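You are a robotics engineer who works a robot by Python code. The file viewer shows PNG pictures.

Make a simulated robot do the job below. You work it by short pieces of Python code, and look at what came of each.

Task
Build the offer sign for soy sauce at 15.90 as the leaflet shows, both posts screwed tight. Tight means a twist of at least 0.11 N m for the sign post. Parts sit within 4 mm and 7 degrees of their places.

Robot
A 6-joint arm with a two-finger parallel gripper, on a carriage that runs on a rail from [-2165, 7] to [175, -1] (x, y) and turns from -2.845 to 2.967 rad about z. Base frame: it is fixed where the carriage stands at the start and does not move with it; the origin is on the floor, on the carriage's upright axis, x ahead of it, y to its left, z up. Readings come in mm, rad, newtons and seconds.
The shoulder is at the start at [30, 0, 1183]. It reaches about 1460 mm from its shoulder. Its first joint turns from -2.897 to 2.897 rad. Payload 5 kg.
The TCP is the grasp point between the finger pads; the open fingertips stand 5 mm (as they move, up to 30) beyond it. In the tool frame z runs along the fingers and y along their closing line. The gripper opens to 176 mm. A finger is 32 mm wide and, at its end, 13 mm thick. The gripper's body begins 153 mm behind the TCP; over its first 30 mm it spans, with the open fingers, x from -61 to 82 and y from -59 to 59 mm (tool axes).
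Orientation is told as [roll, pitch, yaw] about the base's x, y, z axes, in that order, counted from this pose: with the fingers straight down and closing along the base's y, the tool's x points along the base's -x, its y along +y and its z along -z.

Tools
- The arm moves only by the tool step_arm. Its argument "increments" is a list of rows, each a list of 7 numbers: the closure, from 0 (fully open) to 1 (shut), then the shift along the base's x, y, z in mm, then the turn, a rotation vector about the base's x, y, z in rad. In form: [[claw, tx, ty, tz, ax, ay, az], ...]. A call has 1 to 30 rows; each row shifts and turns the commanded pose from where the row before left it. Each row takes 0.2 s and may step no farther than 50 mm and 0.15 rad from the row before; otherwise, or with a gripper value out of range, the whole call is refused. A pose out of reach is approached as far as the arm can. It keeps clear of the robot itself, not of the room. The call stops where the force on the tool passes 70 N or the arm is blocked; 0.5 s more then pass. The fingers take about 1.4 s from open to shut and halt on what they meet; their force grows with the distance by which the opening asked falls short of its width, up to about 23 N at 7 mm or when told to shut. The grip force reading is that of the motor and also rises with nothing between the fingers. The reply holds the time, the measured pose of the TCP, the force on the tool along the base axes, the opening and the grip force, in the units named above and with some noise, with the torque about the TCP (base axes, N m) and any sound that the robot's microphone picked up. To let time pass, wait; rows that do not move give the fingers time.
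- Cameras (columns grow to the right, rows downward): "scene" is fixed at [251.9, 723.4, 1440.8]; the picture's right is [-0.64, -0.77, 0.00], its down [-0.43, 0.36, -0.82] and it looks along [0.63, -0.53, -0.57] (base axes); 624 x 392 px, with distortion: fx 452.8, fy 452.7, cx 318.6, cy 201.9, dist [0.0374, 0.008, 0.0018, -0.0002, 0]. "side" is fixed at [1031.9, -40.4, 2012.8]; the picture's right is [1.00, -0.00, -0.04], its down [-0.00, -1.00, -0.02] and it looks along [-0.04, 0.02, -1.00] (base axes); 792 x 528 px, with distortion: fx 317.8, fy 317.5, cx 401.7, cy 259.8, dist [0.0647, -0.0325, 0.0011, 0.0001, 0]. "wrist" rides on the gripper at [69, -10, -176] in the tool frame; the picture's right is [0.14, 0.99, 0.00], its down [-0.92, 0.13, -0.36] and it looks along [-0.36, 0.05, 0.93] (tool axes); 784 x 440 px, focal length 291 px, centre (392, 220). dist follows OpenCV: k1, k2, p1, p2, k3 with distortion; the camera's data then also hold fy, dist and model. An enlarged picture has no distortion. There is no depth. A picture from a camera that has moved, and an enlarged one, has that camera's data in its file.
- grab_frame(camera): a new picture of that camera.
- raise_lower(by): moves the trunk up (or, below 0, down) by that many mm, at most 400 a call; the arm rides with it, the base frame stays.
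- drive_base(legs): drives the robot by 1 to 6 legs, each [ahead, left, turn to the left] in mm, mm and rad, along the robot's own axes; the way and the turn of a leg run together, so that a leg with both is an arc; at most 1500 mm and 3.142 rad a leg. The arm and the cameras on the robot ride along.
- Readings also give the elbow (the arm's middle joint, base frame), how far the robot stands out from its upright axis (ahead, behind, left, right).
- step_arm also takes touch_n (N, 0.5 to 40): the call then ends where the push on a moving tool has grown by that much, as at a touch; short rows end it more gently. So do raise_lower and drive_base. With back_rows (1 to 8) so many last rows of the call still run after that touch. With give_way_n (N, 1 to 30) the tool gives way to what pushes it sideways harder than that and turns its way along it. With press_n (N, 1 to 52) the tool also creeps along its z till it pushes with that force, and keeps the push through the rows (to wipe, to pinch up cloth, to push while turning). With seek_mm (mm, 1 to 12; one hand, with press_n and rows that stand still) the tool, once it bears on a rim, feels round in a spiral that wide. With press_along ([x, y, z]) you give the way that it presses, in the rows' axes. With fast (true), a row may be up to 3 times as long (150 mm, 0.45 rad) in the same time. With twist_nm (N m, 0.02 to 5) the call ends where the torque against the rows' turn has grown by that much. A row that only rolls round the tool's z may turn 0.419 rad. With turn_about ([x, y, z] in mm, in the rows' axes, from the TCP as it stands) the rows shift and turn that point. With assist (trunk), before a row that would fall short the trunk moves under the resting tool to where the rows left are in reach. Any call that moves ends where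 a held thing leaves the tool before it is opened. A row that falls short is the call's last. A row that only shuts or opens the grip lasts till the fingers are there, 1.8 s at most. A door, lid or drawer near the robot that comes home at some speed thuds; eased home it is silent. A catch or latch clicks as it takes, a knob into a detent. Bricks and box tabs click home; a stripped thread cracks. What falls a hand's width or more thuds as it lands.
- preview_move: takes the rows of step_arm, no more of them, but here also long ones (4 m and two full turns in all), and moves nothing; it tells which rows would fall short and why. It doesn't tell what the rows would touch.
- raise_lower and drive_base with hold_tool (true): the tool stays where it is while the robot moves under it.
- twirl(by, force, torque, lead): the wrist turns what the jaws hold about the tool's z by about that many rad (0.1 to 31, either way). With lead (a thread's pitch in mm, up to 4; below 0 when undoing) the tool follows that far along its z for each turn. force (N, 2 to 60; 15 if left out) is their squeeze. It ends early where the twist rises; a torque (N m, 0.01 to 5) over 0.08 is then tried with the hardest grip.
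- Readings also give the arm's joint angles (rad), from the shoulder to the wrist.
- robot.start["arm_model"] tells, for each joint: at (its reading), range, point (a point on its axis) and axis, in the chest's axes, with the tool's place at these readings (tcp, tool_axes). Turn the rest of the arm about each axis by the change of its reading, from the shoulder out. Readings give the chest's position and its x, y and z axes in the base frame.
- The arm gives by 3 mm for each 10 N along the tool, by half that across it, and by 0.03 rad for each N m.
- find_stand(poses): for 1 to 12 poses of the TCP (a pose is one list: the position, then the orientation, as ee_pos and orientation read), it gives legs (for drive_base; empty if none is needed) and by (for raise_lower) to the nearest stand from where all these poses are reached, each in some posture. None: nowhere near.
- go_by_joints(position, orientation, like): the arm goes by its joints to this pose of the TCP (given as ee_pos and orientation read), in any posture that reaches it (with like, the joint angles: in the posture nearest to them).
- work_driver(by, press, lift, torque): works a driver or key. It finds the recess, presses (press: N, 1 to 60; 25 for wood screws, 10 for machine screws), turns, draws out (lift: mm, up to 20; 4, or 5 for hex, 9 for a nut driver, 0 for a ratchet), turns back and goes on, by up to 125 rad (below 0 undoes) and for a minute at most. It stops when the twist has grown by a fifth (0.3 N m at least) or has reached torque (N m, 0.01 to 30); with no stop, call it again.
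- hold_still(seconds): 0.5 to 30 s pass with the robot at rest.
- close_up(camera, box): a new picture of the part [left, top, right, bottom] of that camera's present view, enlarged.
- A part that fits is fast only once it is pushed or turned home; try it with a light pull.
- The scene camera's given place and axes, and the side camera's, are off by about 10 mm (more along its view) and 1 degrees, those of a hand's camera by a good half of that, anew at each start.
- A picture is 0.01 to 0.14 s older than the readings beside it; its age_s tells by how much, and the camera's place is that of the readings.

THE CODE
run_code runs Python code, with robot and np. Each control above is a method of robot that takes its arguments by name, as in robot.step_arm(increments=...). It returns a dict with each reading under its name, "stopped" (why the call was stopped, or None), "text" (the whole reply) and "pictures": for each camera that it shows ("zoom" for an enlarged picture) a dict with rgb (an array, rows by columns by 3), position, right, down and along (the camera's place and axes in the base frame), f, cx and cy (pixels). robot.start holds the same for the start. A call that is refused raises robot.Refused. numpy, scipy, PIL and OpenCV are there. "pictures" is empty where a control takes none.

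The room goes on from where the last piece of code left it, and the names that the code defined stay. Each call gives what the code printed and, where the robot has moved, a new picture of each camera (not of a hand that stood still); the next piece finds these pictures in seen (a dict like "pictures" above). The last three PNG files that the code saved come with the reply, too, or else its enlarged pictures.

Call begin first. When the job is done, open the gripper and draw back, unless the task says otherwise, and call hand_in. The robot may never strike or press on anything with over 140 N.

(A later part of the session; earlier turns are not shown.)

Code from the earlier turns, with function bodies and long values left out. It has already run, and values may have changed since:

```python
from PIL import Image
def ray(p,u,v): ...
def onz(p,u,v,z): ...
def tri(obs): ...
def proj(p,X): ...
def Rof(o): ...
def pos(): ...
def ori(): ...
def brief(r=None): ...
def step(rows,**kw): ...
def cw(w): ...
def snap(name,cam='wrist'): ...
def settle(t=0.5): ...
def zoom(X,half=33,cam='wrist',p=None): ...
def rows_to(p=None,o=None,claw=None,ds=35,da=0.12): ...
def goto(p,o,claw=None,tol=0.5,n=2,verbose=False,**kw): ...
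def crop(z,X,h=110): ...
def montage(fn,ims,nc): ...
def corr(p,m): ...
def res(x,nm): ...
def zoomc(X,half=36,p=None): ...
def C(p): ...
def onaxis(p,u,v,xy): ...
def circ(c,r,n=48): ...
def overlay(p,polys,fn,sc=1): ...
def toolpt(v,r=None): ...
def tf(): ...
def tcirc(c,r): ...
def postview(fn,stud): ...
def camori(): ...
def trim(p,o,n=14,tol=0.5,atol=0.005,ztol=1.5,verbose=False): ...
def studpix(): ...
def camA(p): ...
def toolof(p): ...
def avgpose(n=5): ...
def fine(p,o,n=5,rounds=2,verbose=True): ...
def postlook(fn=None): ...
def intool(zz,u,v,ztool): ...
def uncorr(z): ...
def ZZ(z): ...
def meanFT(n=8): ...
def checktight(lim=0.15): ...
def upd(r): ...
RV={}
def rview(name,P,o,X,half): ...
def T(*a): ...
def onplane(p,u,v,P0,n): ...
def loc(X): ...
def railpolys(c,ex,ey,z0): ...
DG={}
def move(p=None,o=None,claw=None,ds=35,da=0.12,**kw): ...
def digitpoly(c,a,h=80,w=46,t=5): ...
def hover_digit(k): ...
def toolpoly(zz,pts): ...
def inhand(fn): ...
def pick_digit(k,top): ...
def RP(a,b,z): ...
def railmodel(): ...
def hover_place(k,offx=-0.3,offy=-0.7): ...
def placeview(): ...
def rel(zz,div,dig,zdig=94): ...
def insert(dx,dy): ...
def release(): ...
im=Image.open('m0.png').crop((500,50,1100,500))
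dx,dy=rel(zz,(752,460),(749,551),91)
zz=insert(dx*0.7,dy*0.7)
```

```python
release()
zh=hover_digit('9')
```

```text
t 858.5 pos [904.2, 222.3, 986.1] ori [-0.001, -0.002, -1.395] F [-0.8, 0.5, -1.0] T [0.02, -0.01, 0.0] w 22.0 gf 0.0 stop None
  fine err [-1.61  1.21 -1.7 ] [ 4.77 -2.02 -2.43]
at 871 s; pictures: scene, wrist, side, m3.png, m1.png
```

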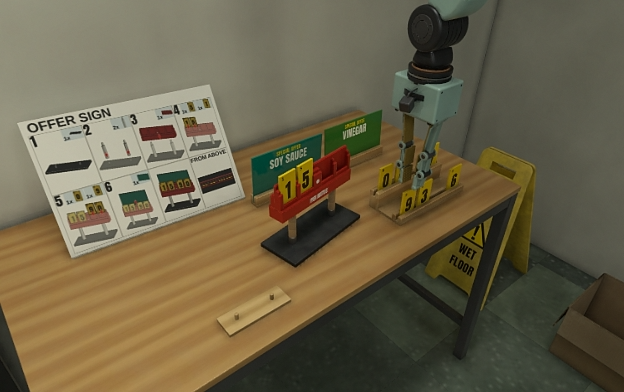

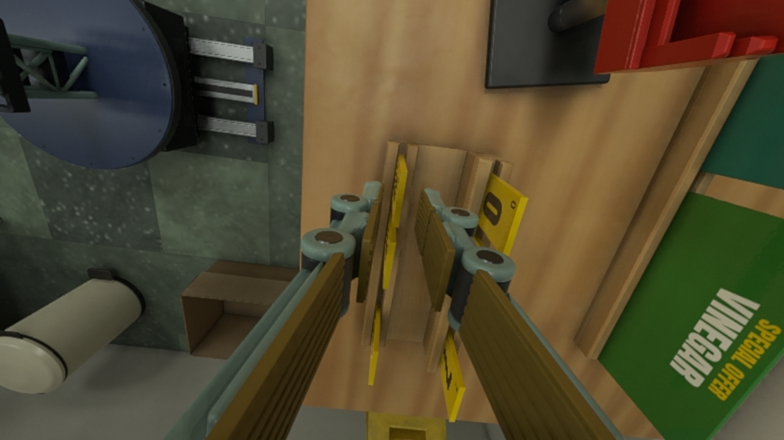

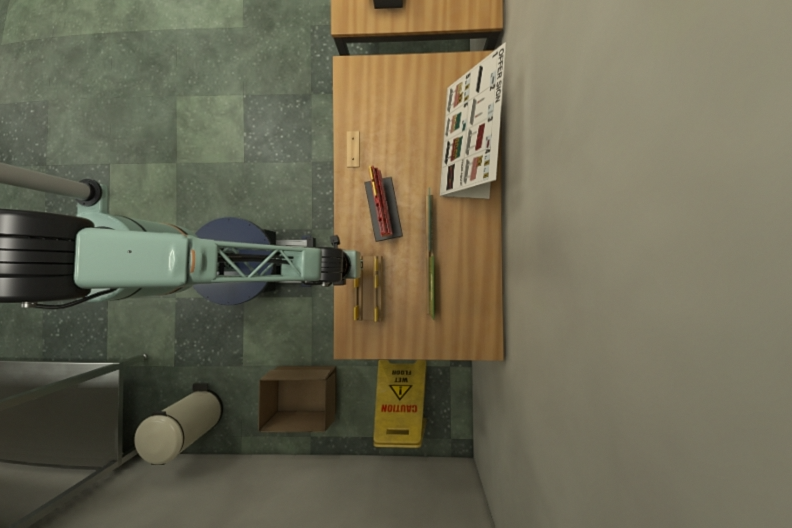

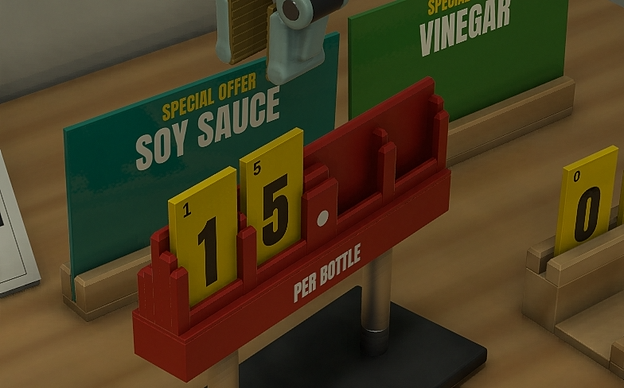

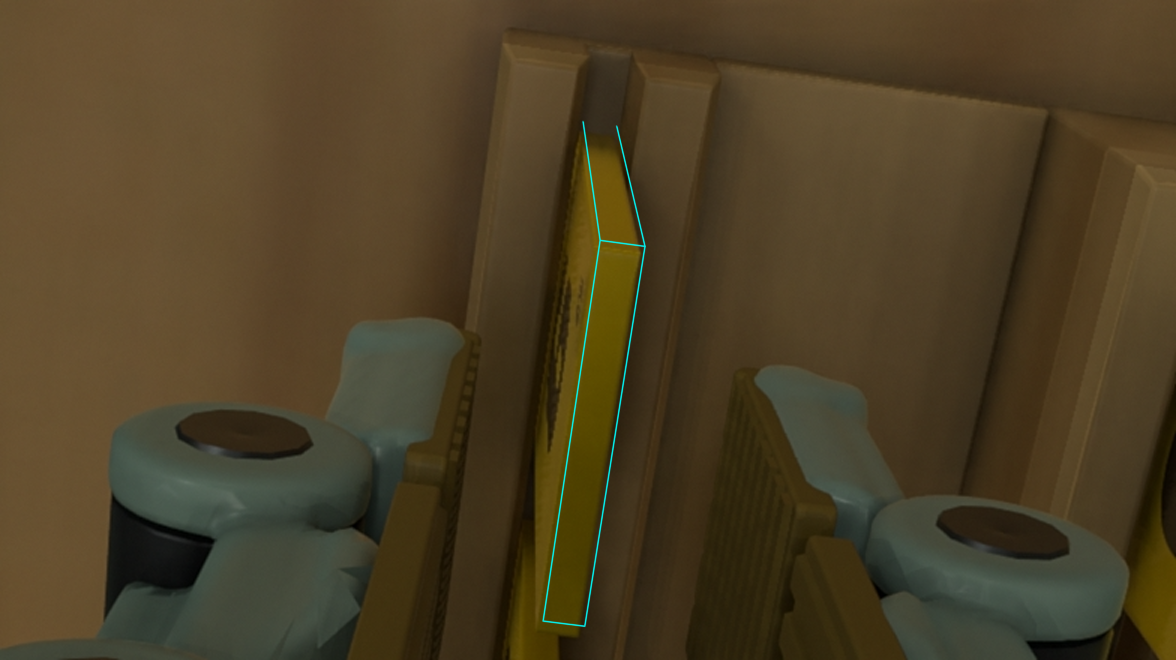

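```python
DG['9']=DG['9']+[-0.3,-0.6,0]
pick_digit('9',845.3)
zi=inhand('m0.png')
zz=hover_place('9')
im=Image.open('m0.png').crop((500,50,1100,500));im.save('m2.png')
```

```text
fine err [ 0.7  -0.7   0.15] [-1.96  4.99 -2.45]
t 879.9 pos [814.6, -32.3, 859.0] ori [-0.001, -0.005, -1.577] F [-0.1, 0.1, -0.8] T [0.04, -0.01, 0.01] w 5.0 gf 19.9 stop None
t 882.0 pos [813.9, -30.7, 892.5] ori [-0.001, -0.005, -1.577] F [-0.8, 0.2, -0.3] T [0.01, 0.01, -0.03] w 5.0 gf 20.3 stop None
t 884.2 pos [814.6, -32.9, 1000.6] ori [-0.001, -0.005, -1.577] F [0.8, 0.2, -0.3] T [-0.03, 0.02, 0.01] w 5.0 gf 19.6 stop None
  fine err [ 0.55  0.76 -0.72] [-2.78 -2.78 -0.72]
at 894 s; pictures: scene, wrist, side, m1.png, m3.png, m2.png
```

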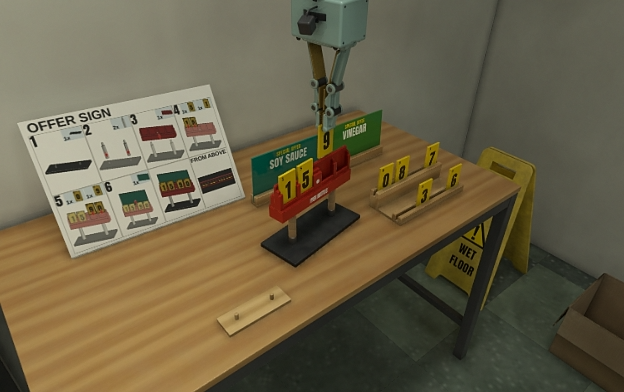

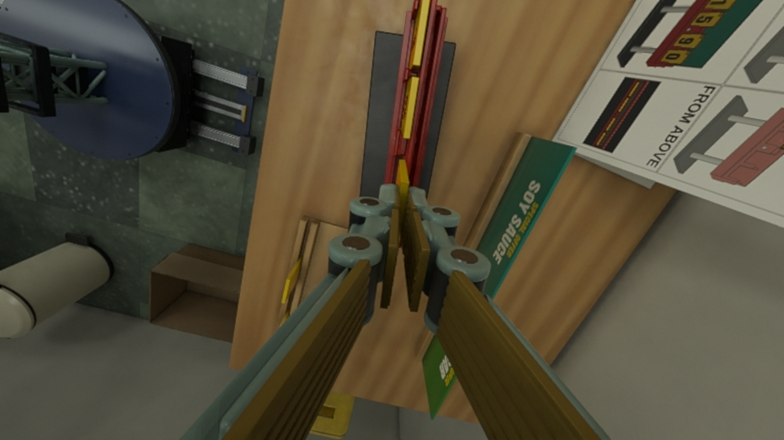

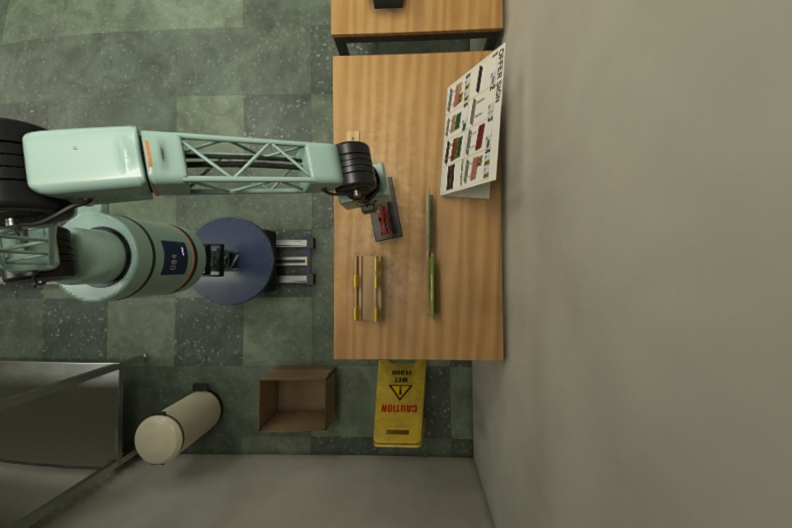

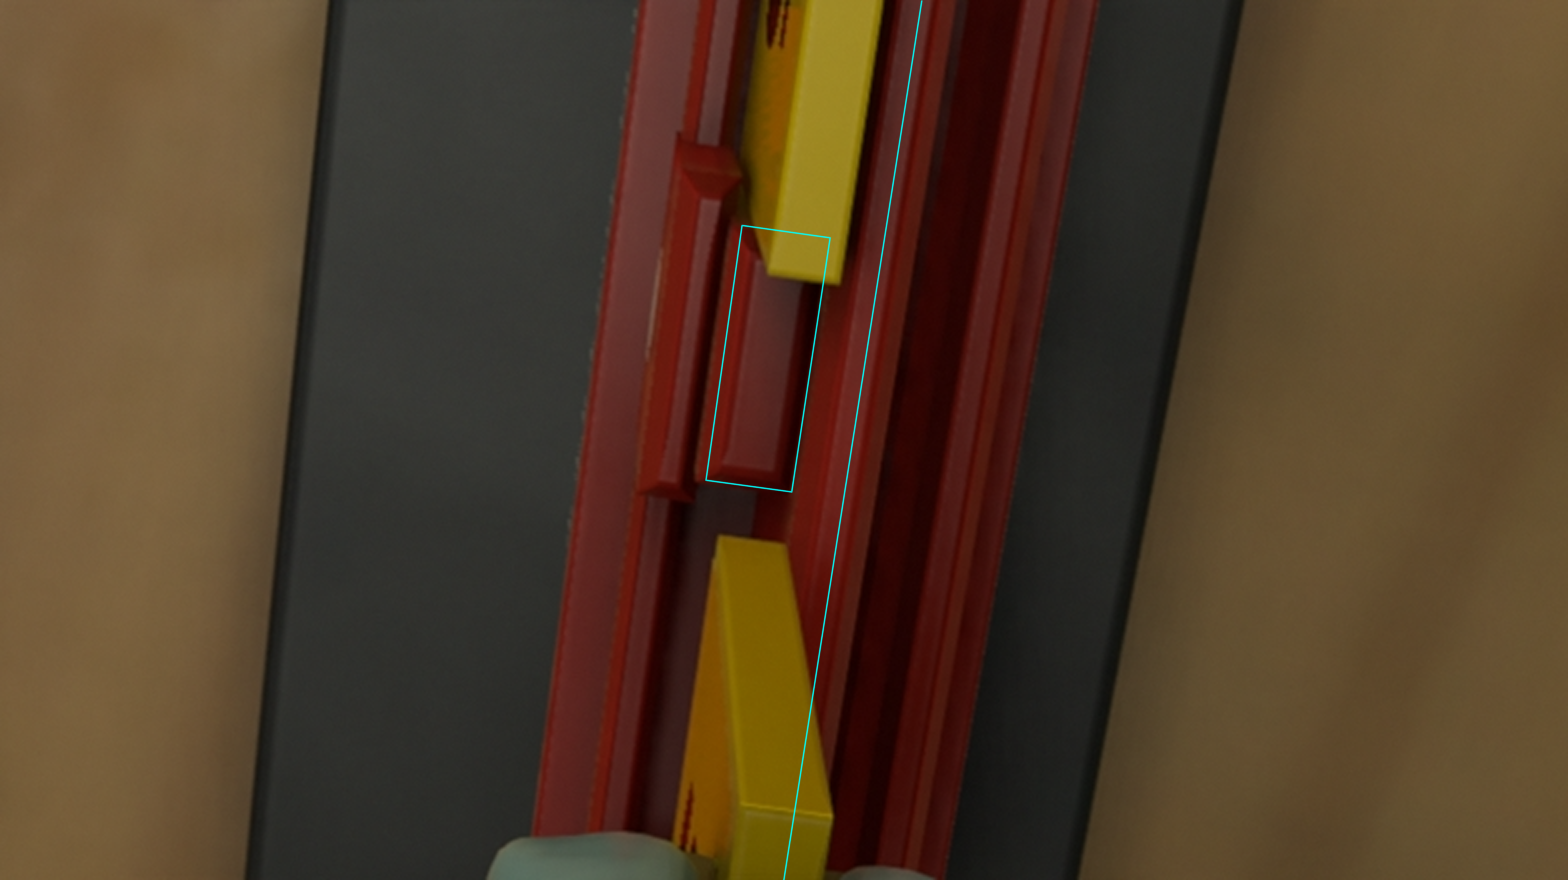

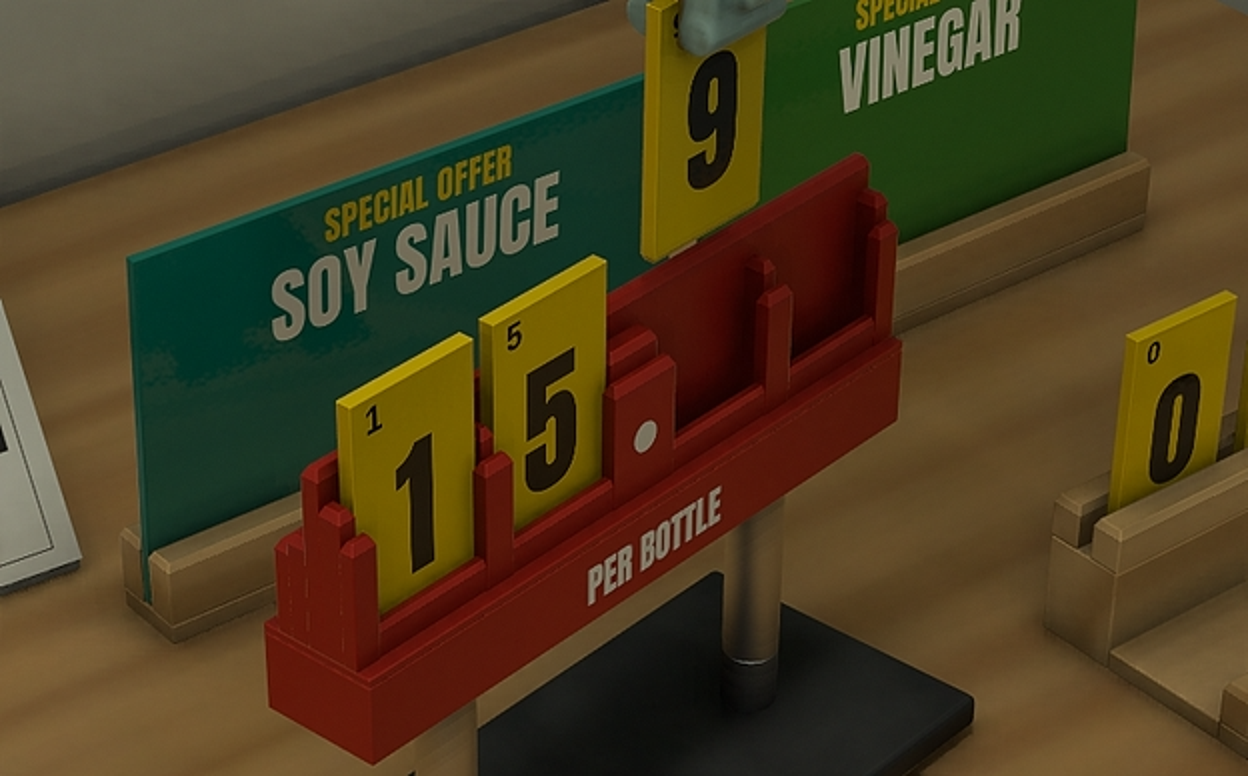

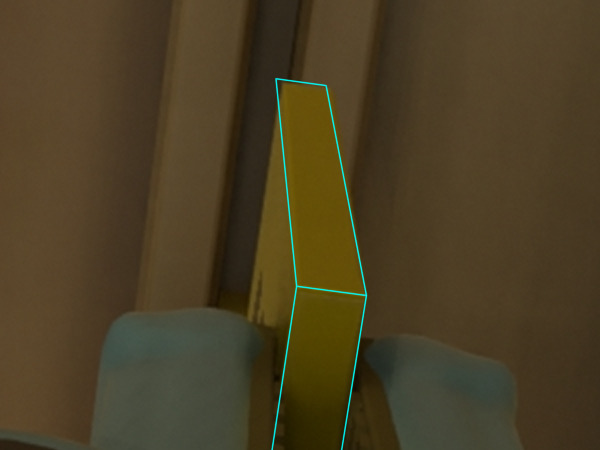

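```python
dx,dy=rel(zz,(742,486),(752,539),91)
zz=insert(dx*0.7,dy*0.7)
```

```text
divider [ 22.94  -0.38 115.82] digit [23.29 -0.33 91.  ] gap -0.34388691758297796 dy -0.04444462719441411
shift [ 0.11 -0.79 -0.  ]
t 899.6 pos [914.2, 153.6, 1014.8] ori [0.002, -0.002, -1.394] F [-0.4, 0.4, 0.2] T [-0.04, -0.05, -0.01] w 5.0 gf 20.8 stop None
t 903.5 pos [916.0, 153.4, 984.6] ori [0.002, -0.004, -1.394] F [-0.3, -0.5, 0.4] T [-0.01, 0.01, 0.05] w 5.0 gf 20.1 stop stopped in row 17: the force on the tool changed by as much as was asked; the commanded pose now lies on the row's line, as far along as the tool got
at 904 s; pictures: scene, wrist, side, m3.png, m1.png
```

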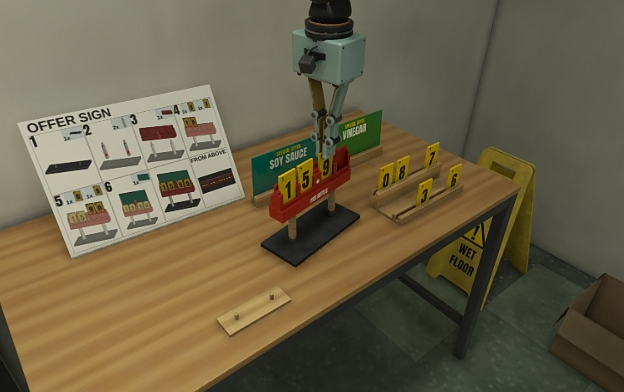

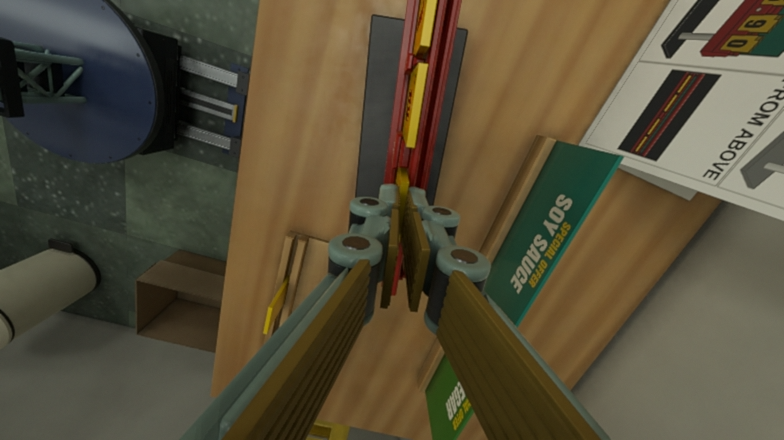

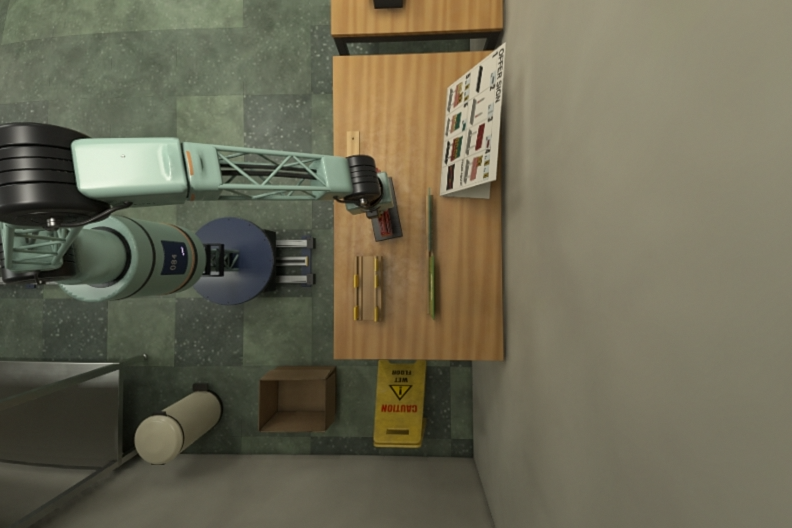

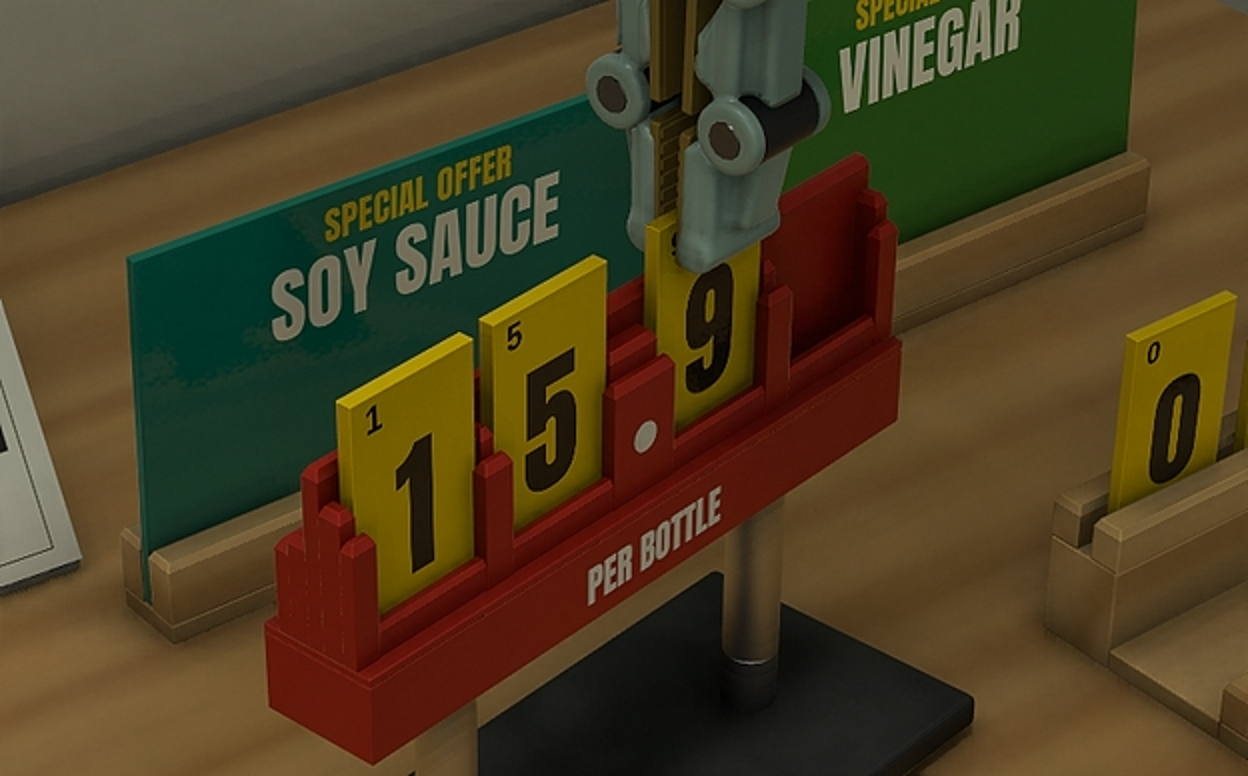

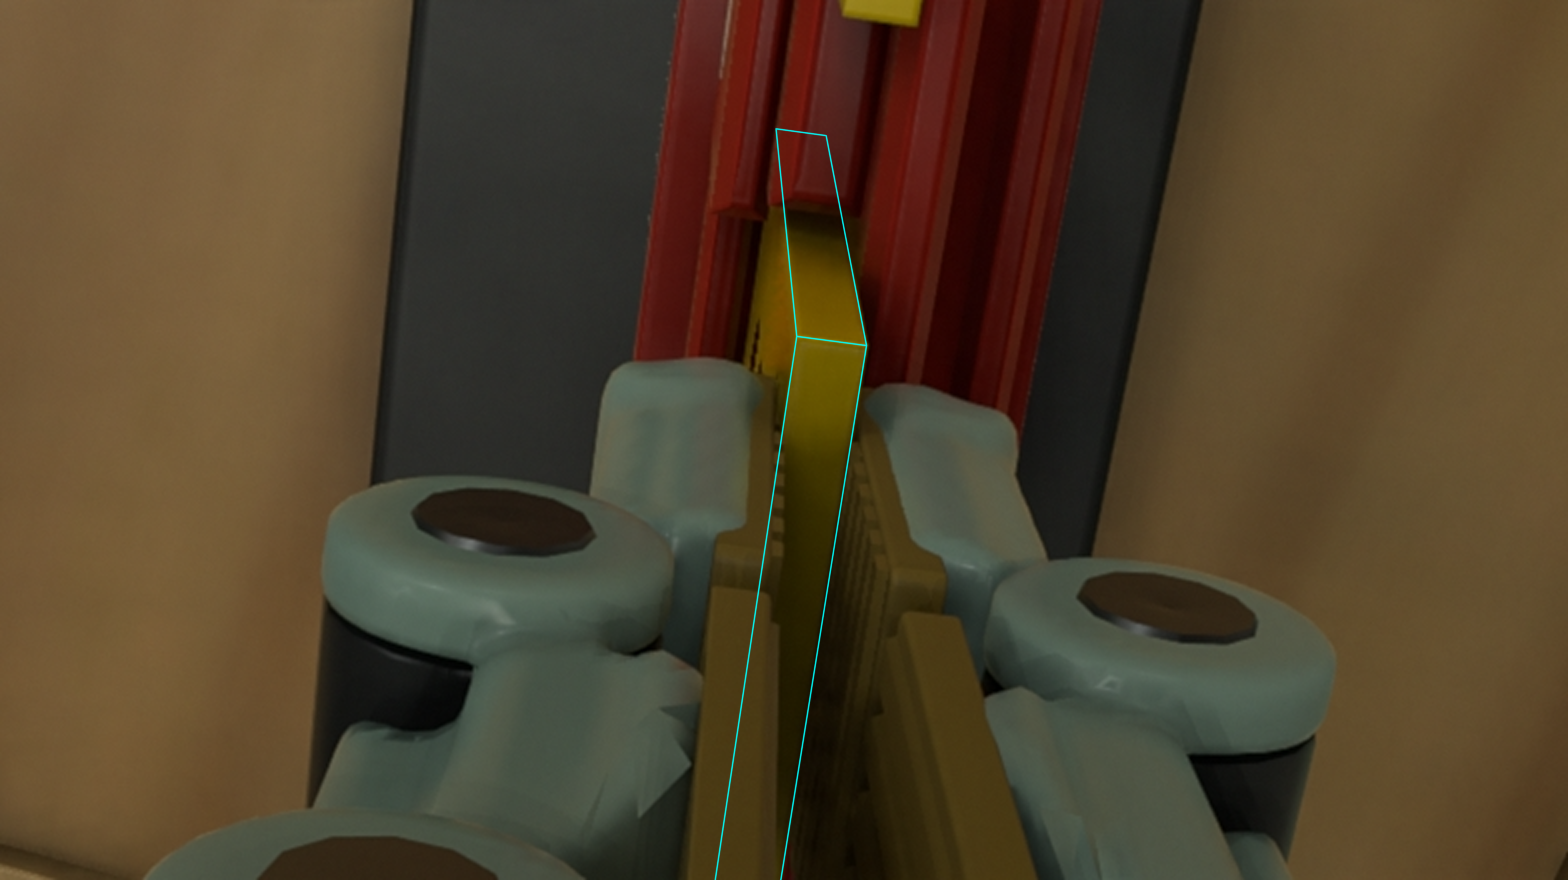

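```python
release()
zh=hover_digit('0')
```

```text
t 905.7 pos [915.5, 152.9, 984.5] ori [0.004, -0.004, -1.394] F [0.4, -0.1, -0.7] T [0.01, -0.02, 0.0] w 22.0 gf 0.0 stop None
  fine err [ 0.25  0.37 -0.9 ] [-1.36  0.37  2.56]
at 917 s; pictures: scene, wrist, side, m3.png, m1.png
```

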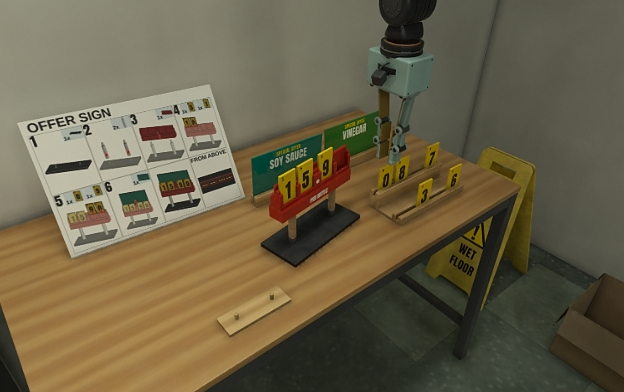

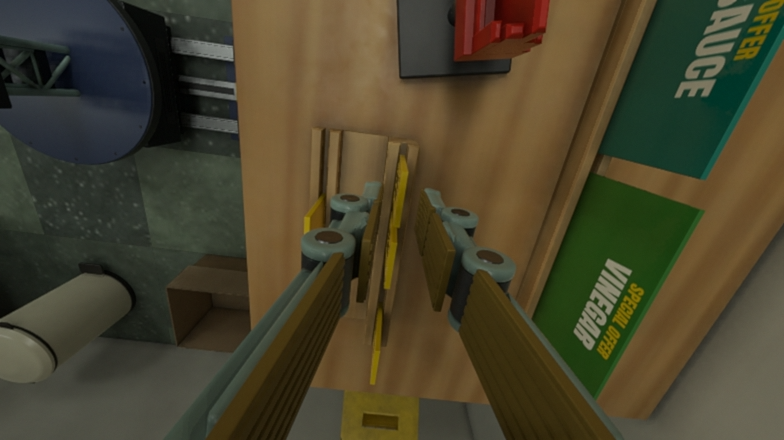

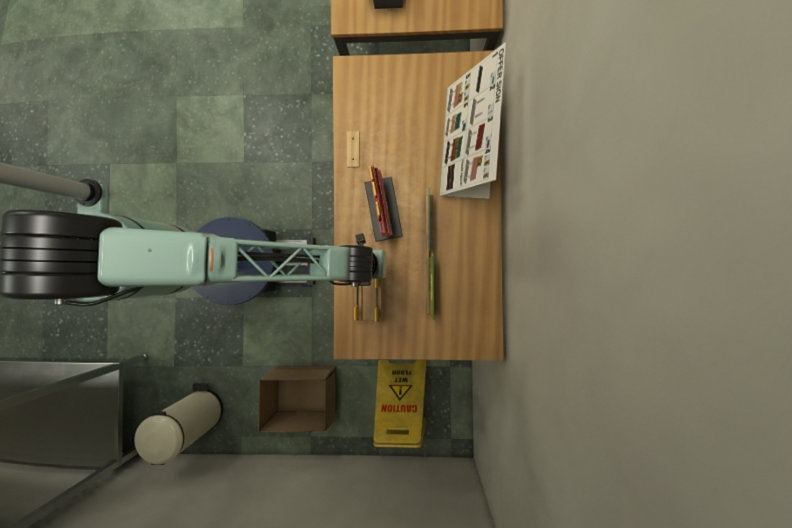

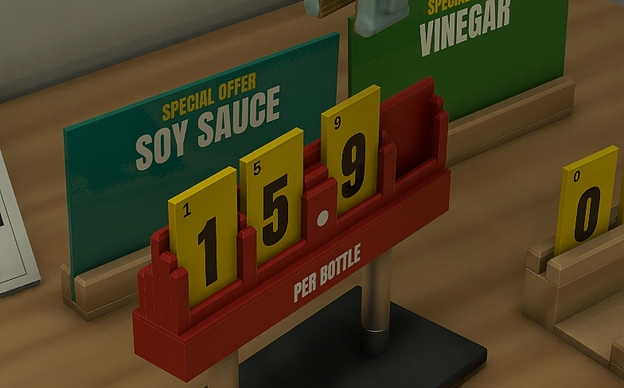

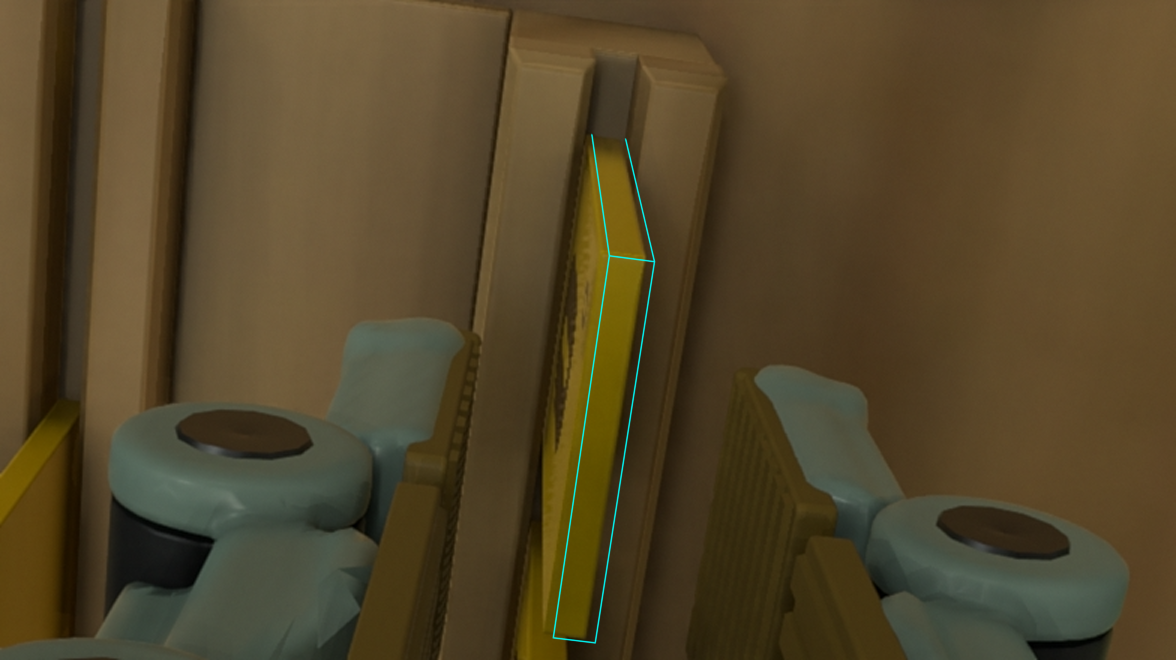

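```python
DG['0']=DG['0']+[-0.5,0,0]
pick_digit('0',876.3)
zi=inhand('m0.png')
zz=hover_place('0')
im=Image.open('m0.png').crop((500,50,1100,500));im.save('m2.png')
```

```text
fine err [ 1.19  0.02 -0.08] [-2.12 -0.14  2.87]
t 926.3 pos [894.6, -33.3, 890.4] ori [0.0, 0.002, -1.573] F [-0.8, -0.5, -0.1] T [0.0, -0.01, 0.01] w 4.7 gf 20.0 stop None
t 928.3 pos [894.5, -32.7, 921.9] ori [0.001, 0.002, -1.573] F [1.0, 0.2, 0.6] T [-0.01, -0.01, 0.01] w 4.7 gf 20.0 stop None
t 930.1 pos [895.6, -34.3, 1001.7] ori [0.0, 0.002, -1.573] F [0.1, -1.1, -0.3] T [0.0, 0.01, -0.03] w 4.7 gf 19.6 stop None
  fine err [-1.71 -1.92 -3.71] [ 2.3  -0.91 -3.64]
  fine err [-0.49 -1.12  0.5 ] [-4.32  4.77  5.24]
at 946 s; pictures: scene, wrist, side, m1.png, m3.png, m2.png
```

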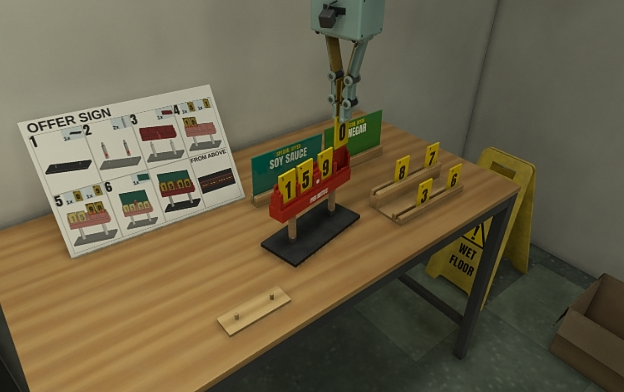

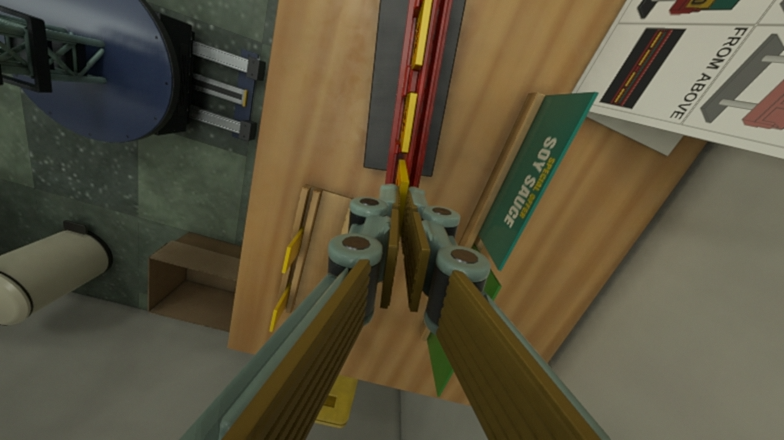

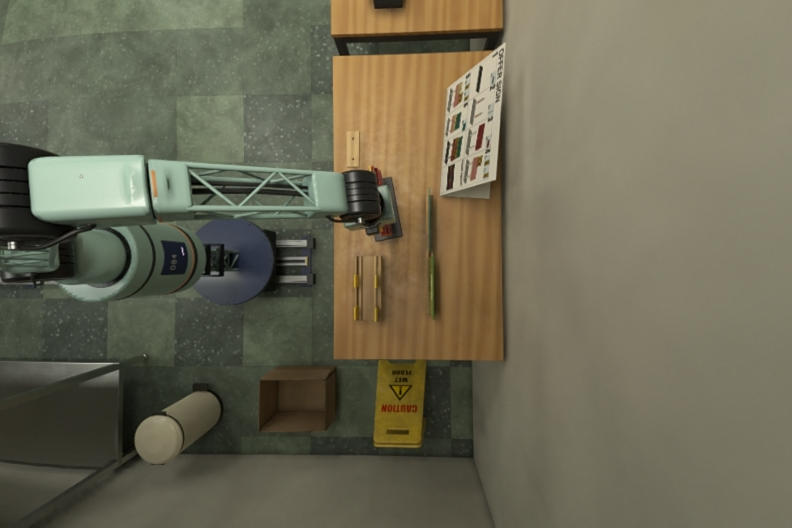

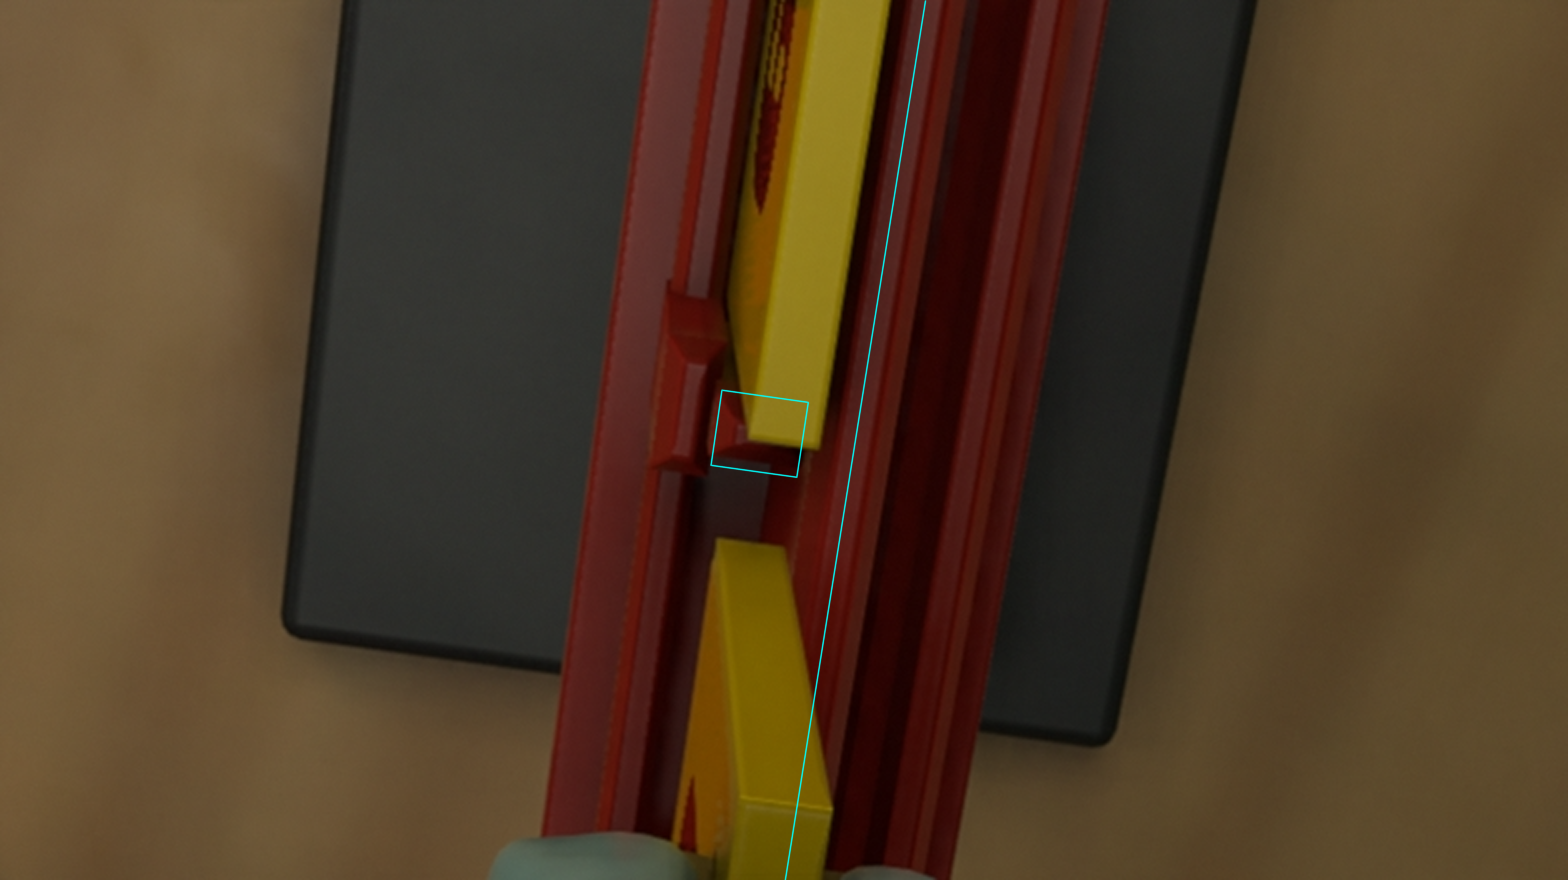

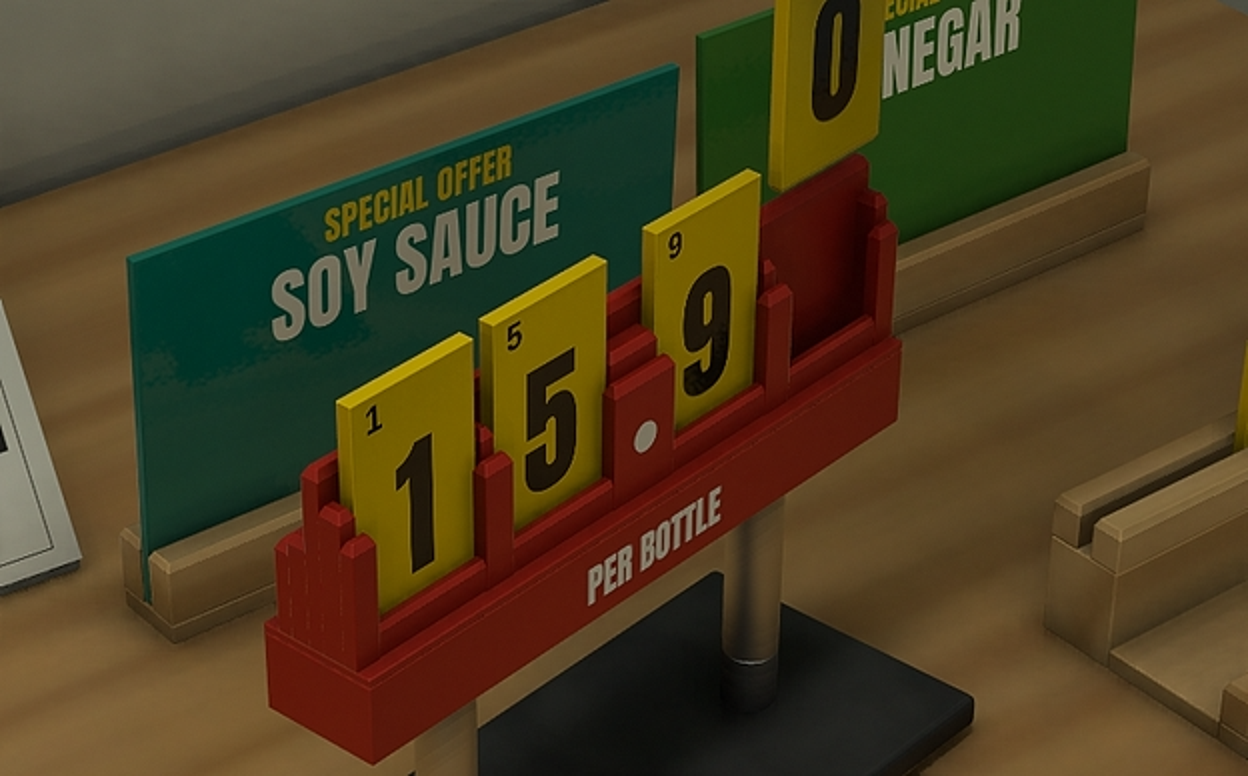

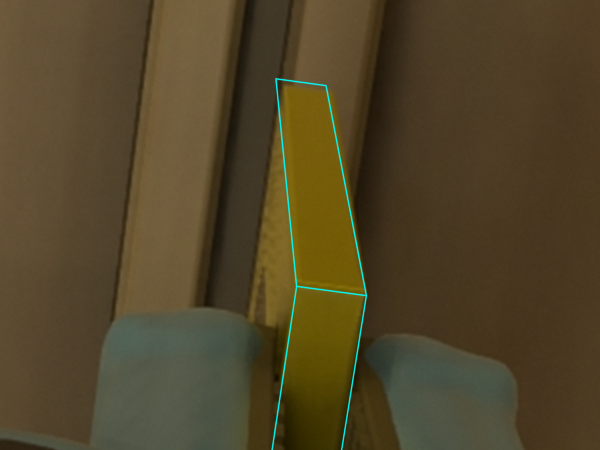

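```python
dx,dy=rel(zz,(757,463),(751,542),91)
zz=insert(dx*0.7,dy*0.7)
```

```text
divider [ 24.85   0.57 116.25] digit [23.06 -0.38 91.  ] gap 1.7950065809980913 dy 0.9510366982863889
shift [0.53 0.8  0.  ]
t 951.1 pos [925.0, 100.8, 1015.5] ori [0.0, -0.001, -1.391] F [-0.3, 0.7, 0.7] T [0.03, 0.0, 0.02] w 4.7 gf 19.9 stop None
t 955.1 pos [925.1, 100.6, 984.8] ori [-0.002, -0.001, -1.391] F [-0.1, 0.6, 1.2] T [0.0, 0.07, 0.02] w 4.7 gf 19.8 stop stopped in row 18: the force on the tool changed by as much as was asked; the commanded pose now lies on the row's line, as far along as the tool got
at 956 s; pictures: scene, wrist, side, m3.png, m1.png
```

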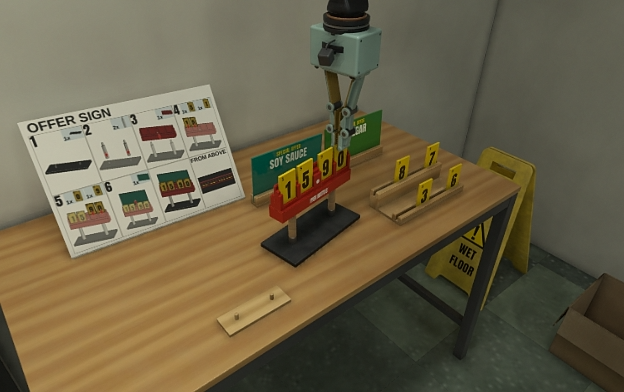

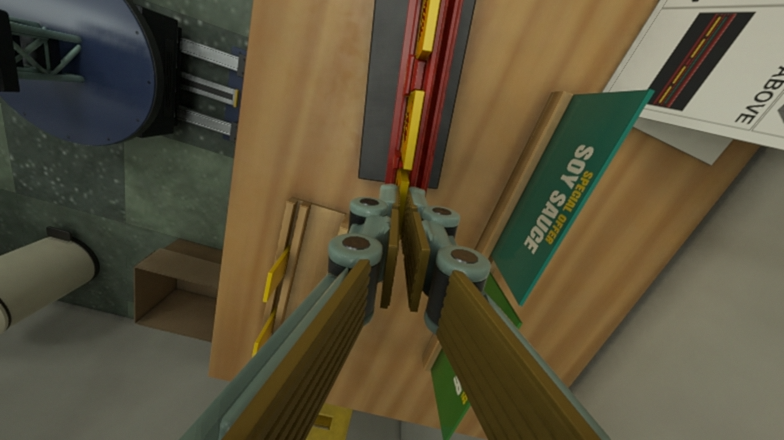

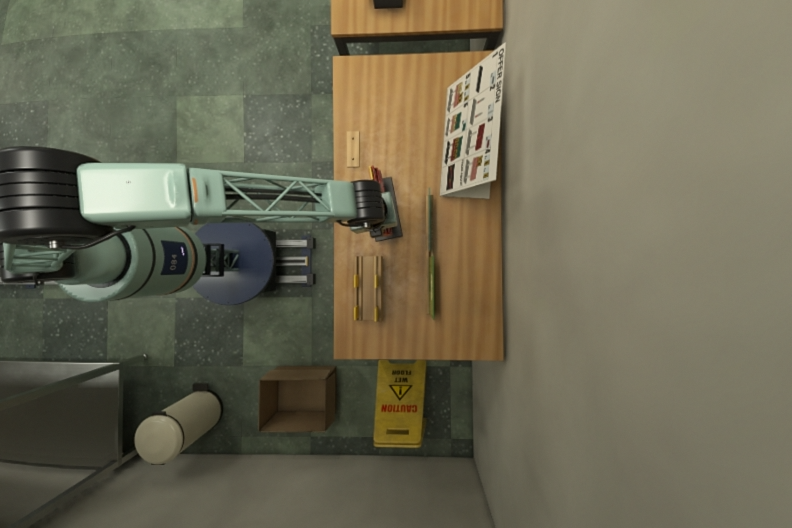

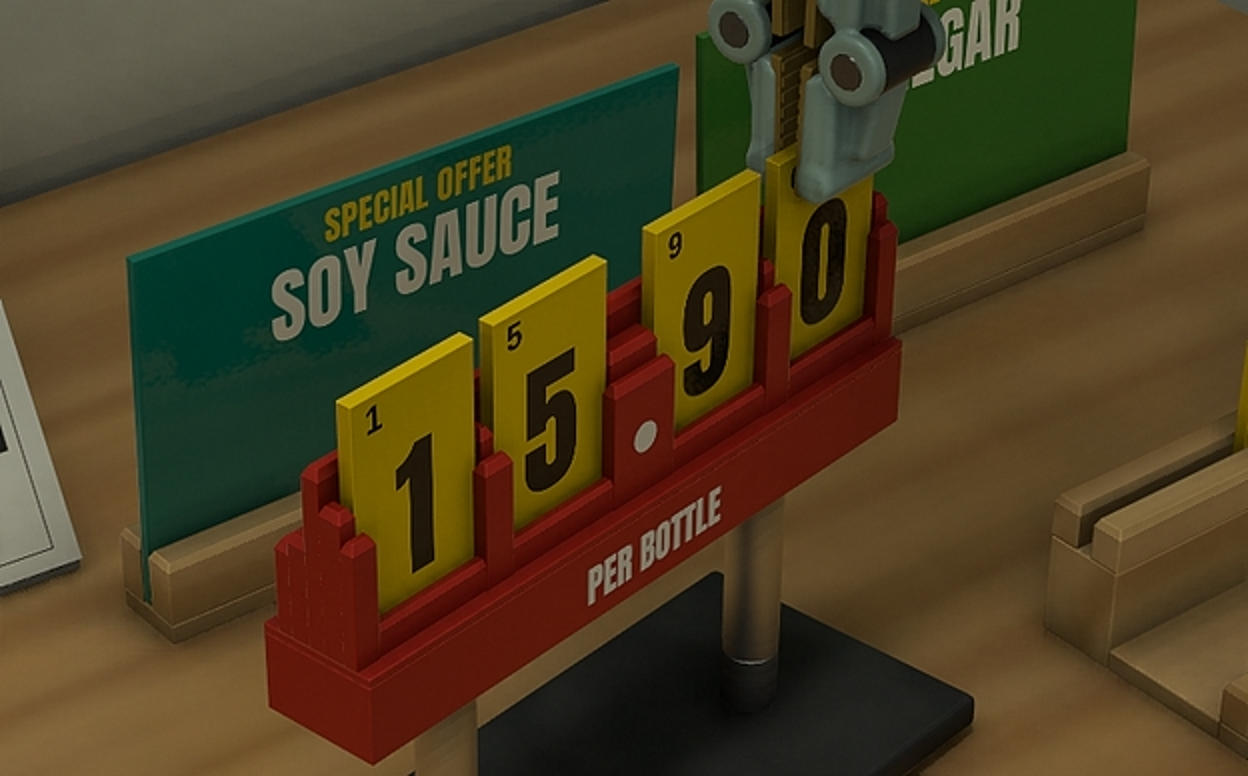

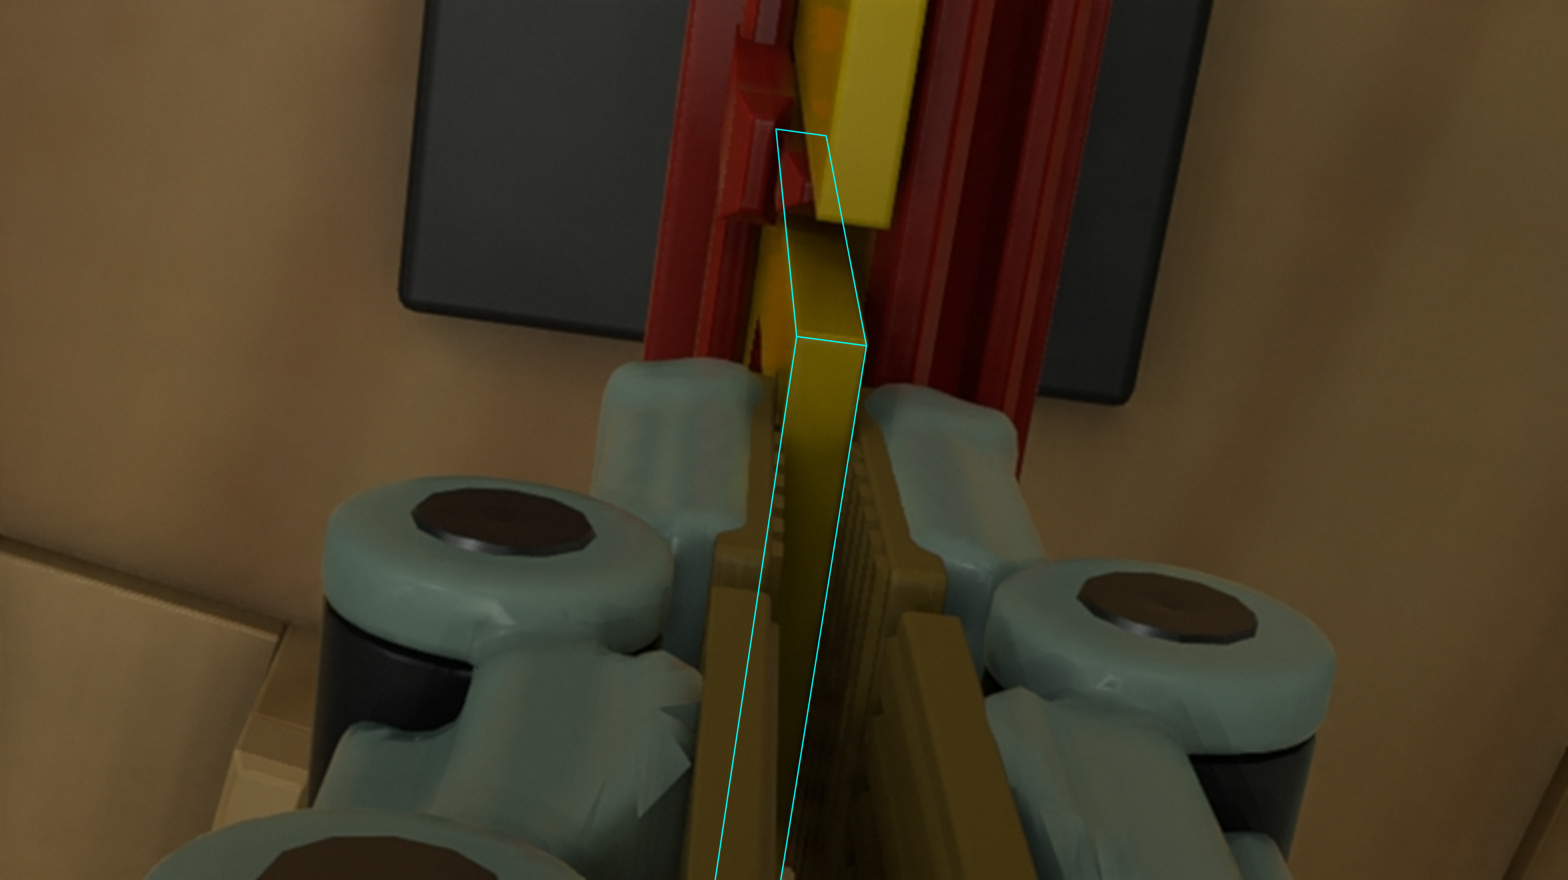

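```python
release()
step([[0,0,0,0,0,0,0]])
Xc=[1100,110,860]
rview('b',[1075,110,1050],[0,0,-1.57],Xc,130)
rview('a',[1060,110,1040],[0,0,0],Xc,95)
rview('c',[1075,130,1050],[0,0,1.57],Xc,130)
for i,k in enumerate('abc'): Image.fromarray(RV[k]['rgb']).resize((1568,880),Image.BICUBIC).save('m%d.png'%(i+1))
```

```text
t 957.3 pos [925.4, 100.8, 986.0] ori [-0.002, -0.001, -1.391] F [-0.5, 1.1, 0.3] T [-0.02, -0.01, 0.0] w 22.0 gf 0.1 stop None
at 970 s; pictures: scene, wrist, side, m1.png, m2.png, m3.png
```

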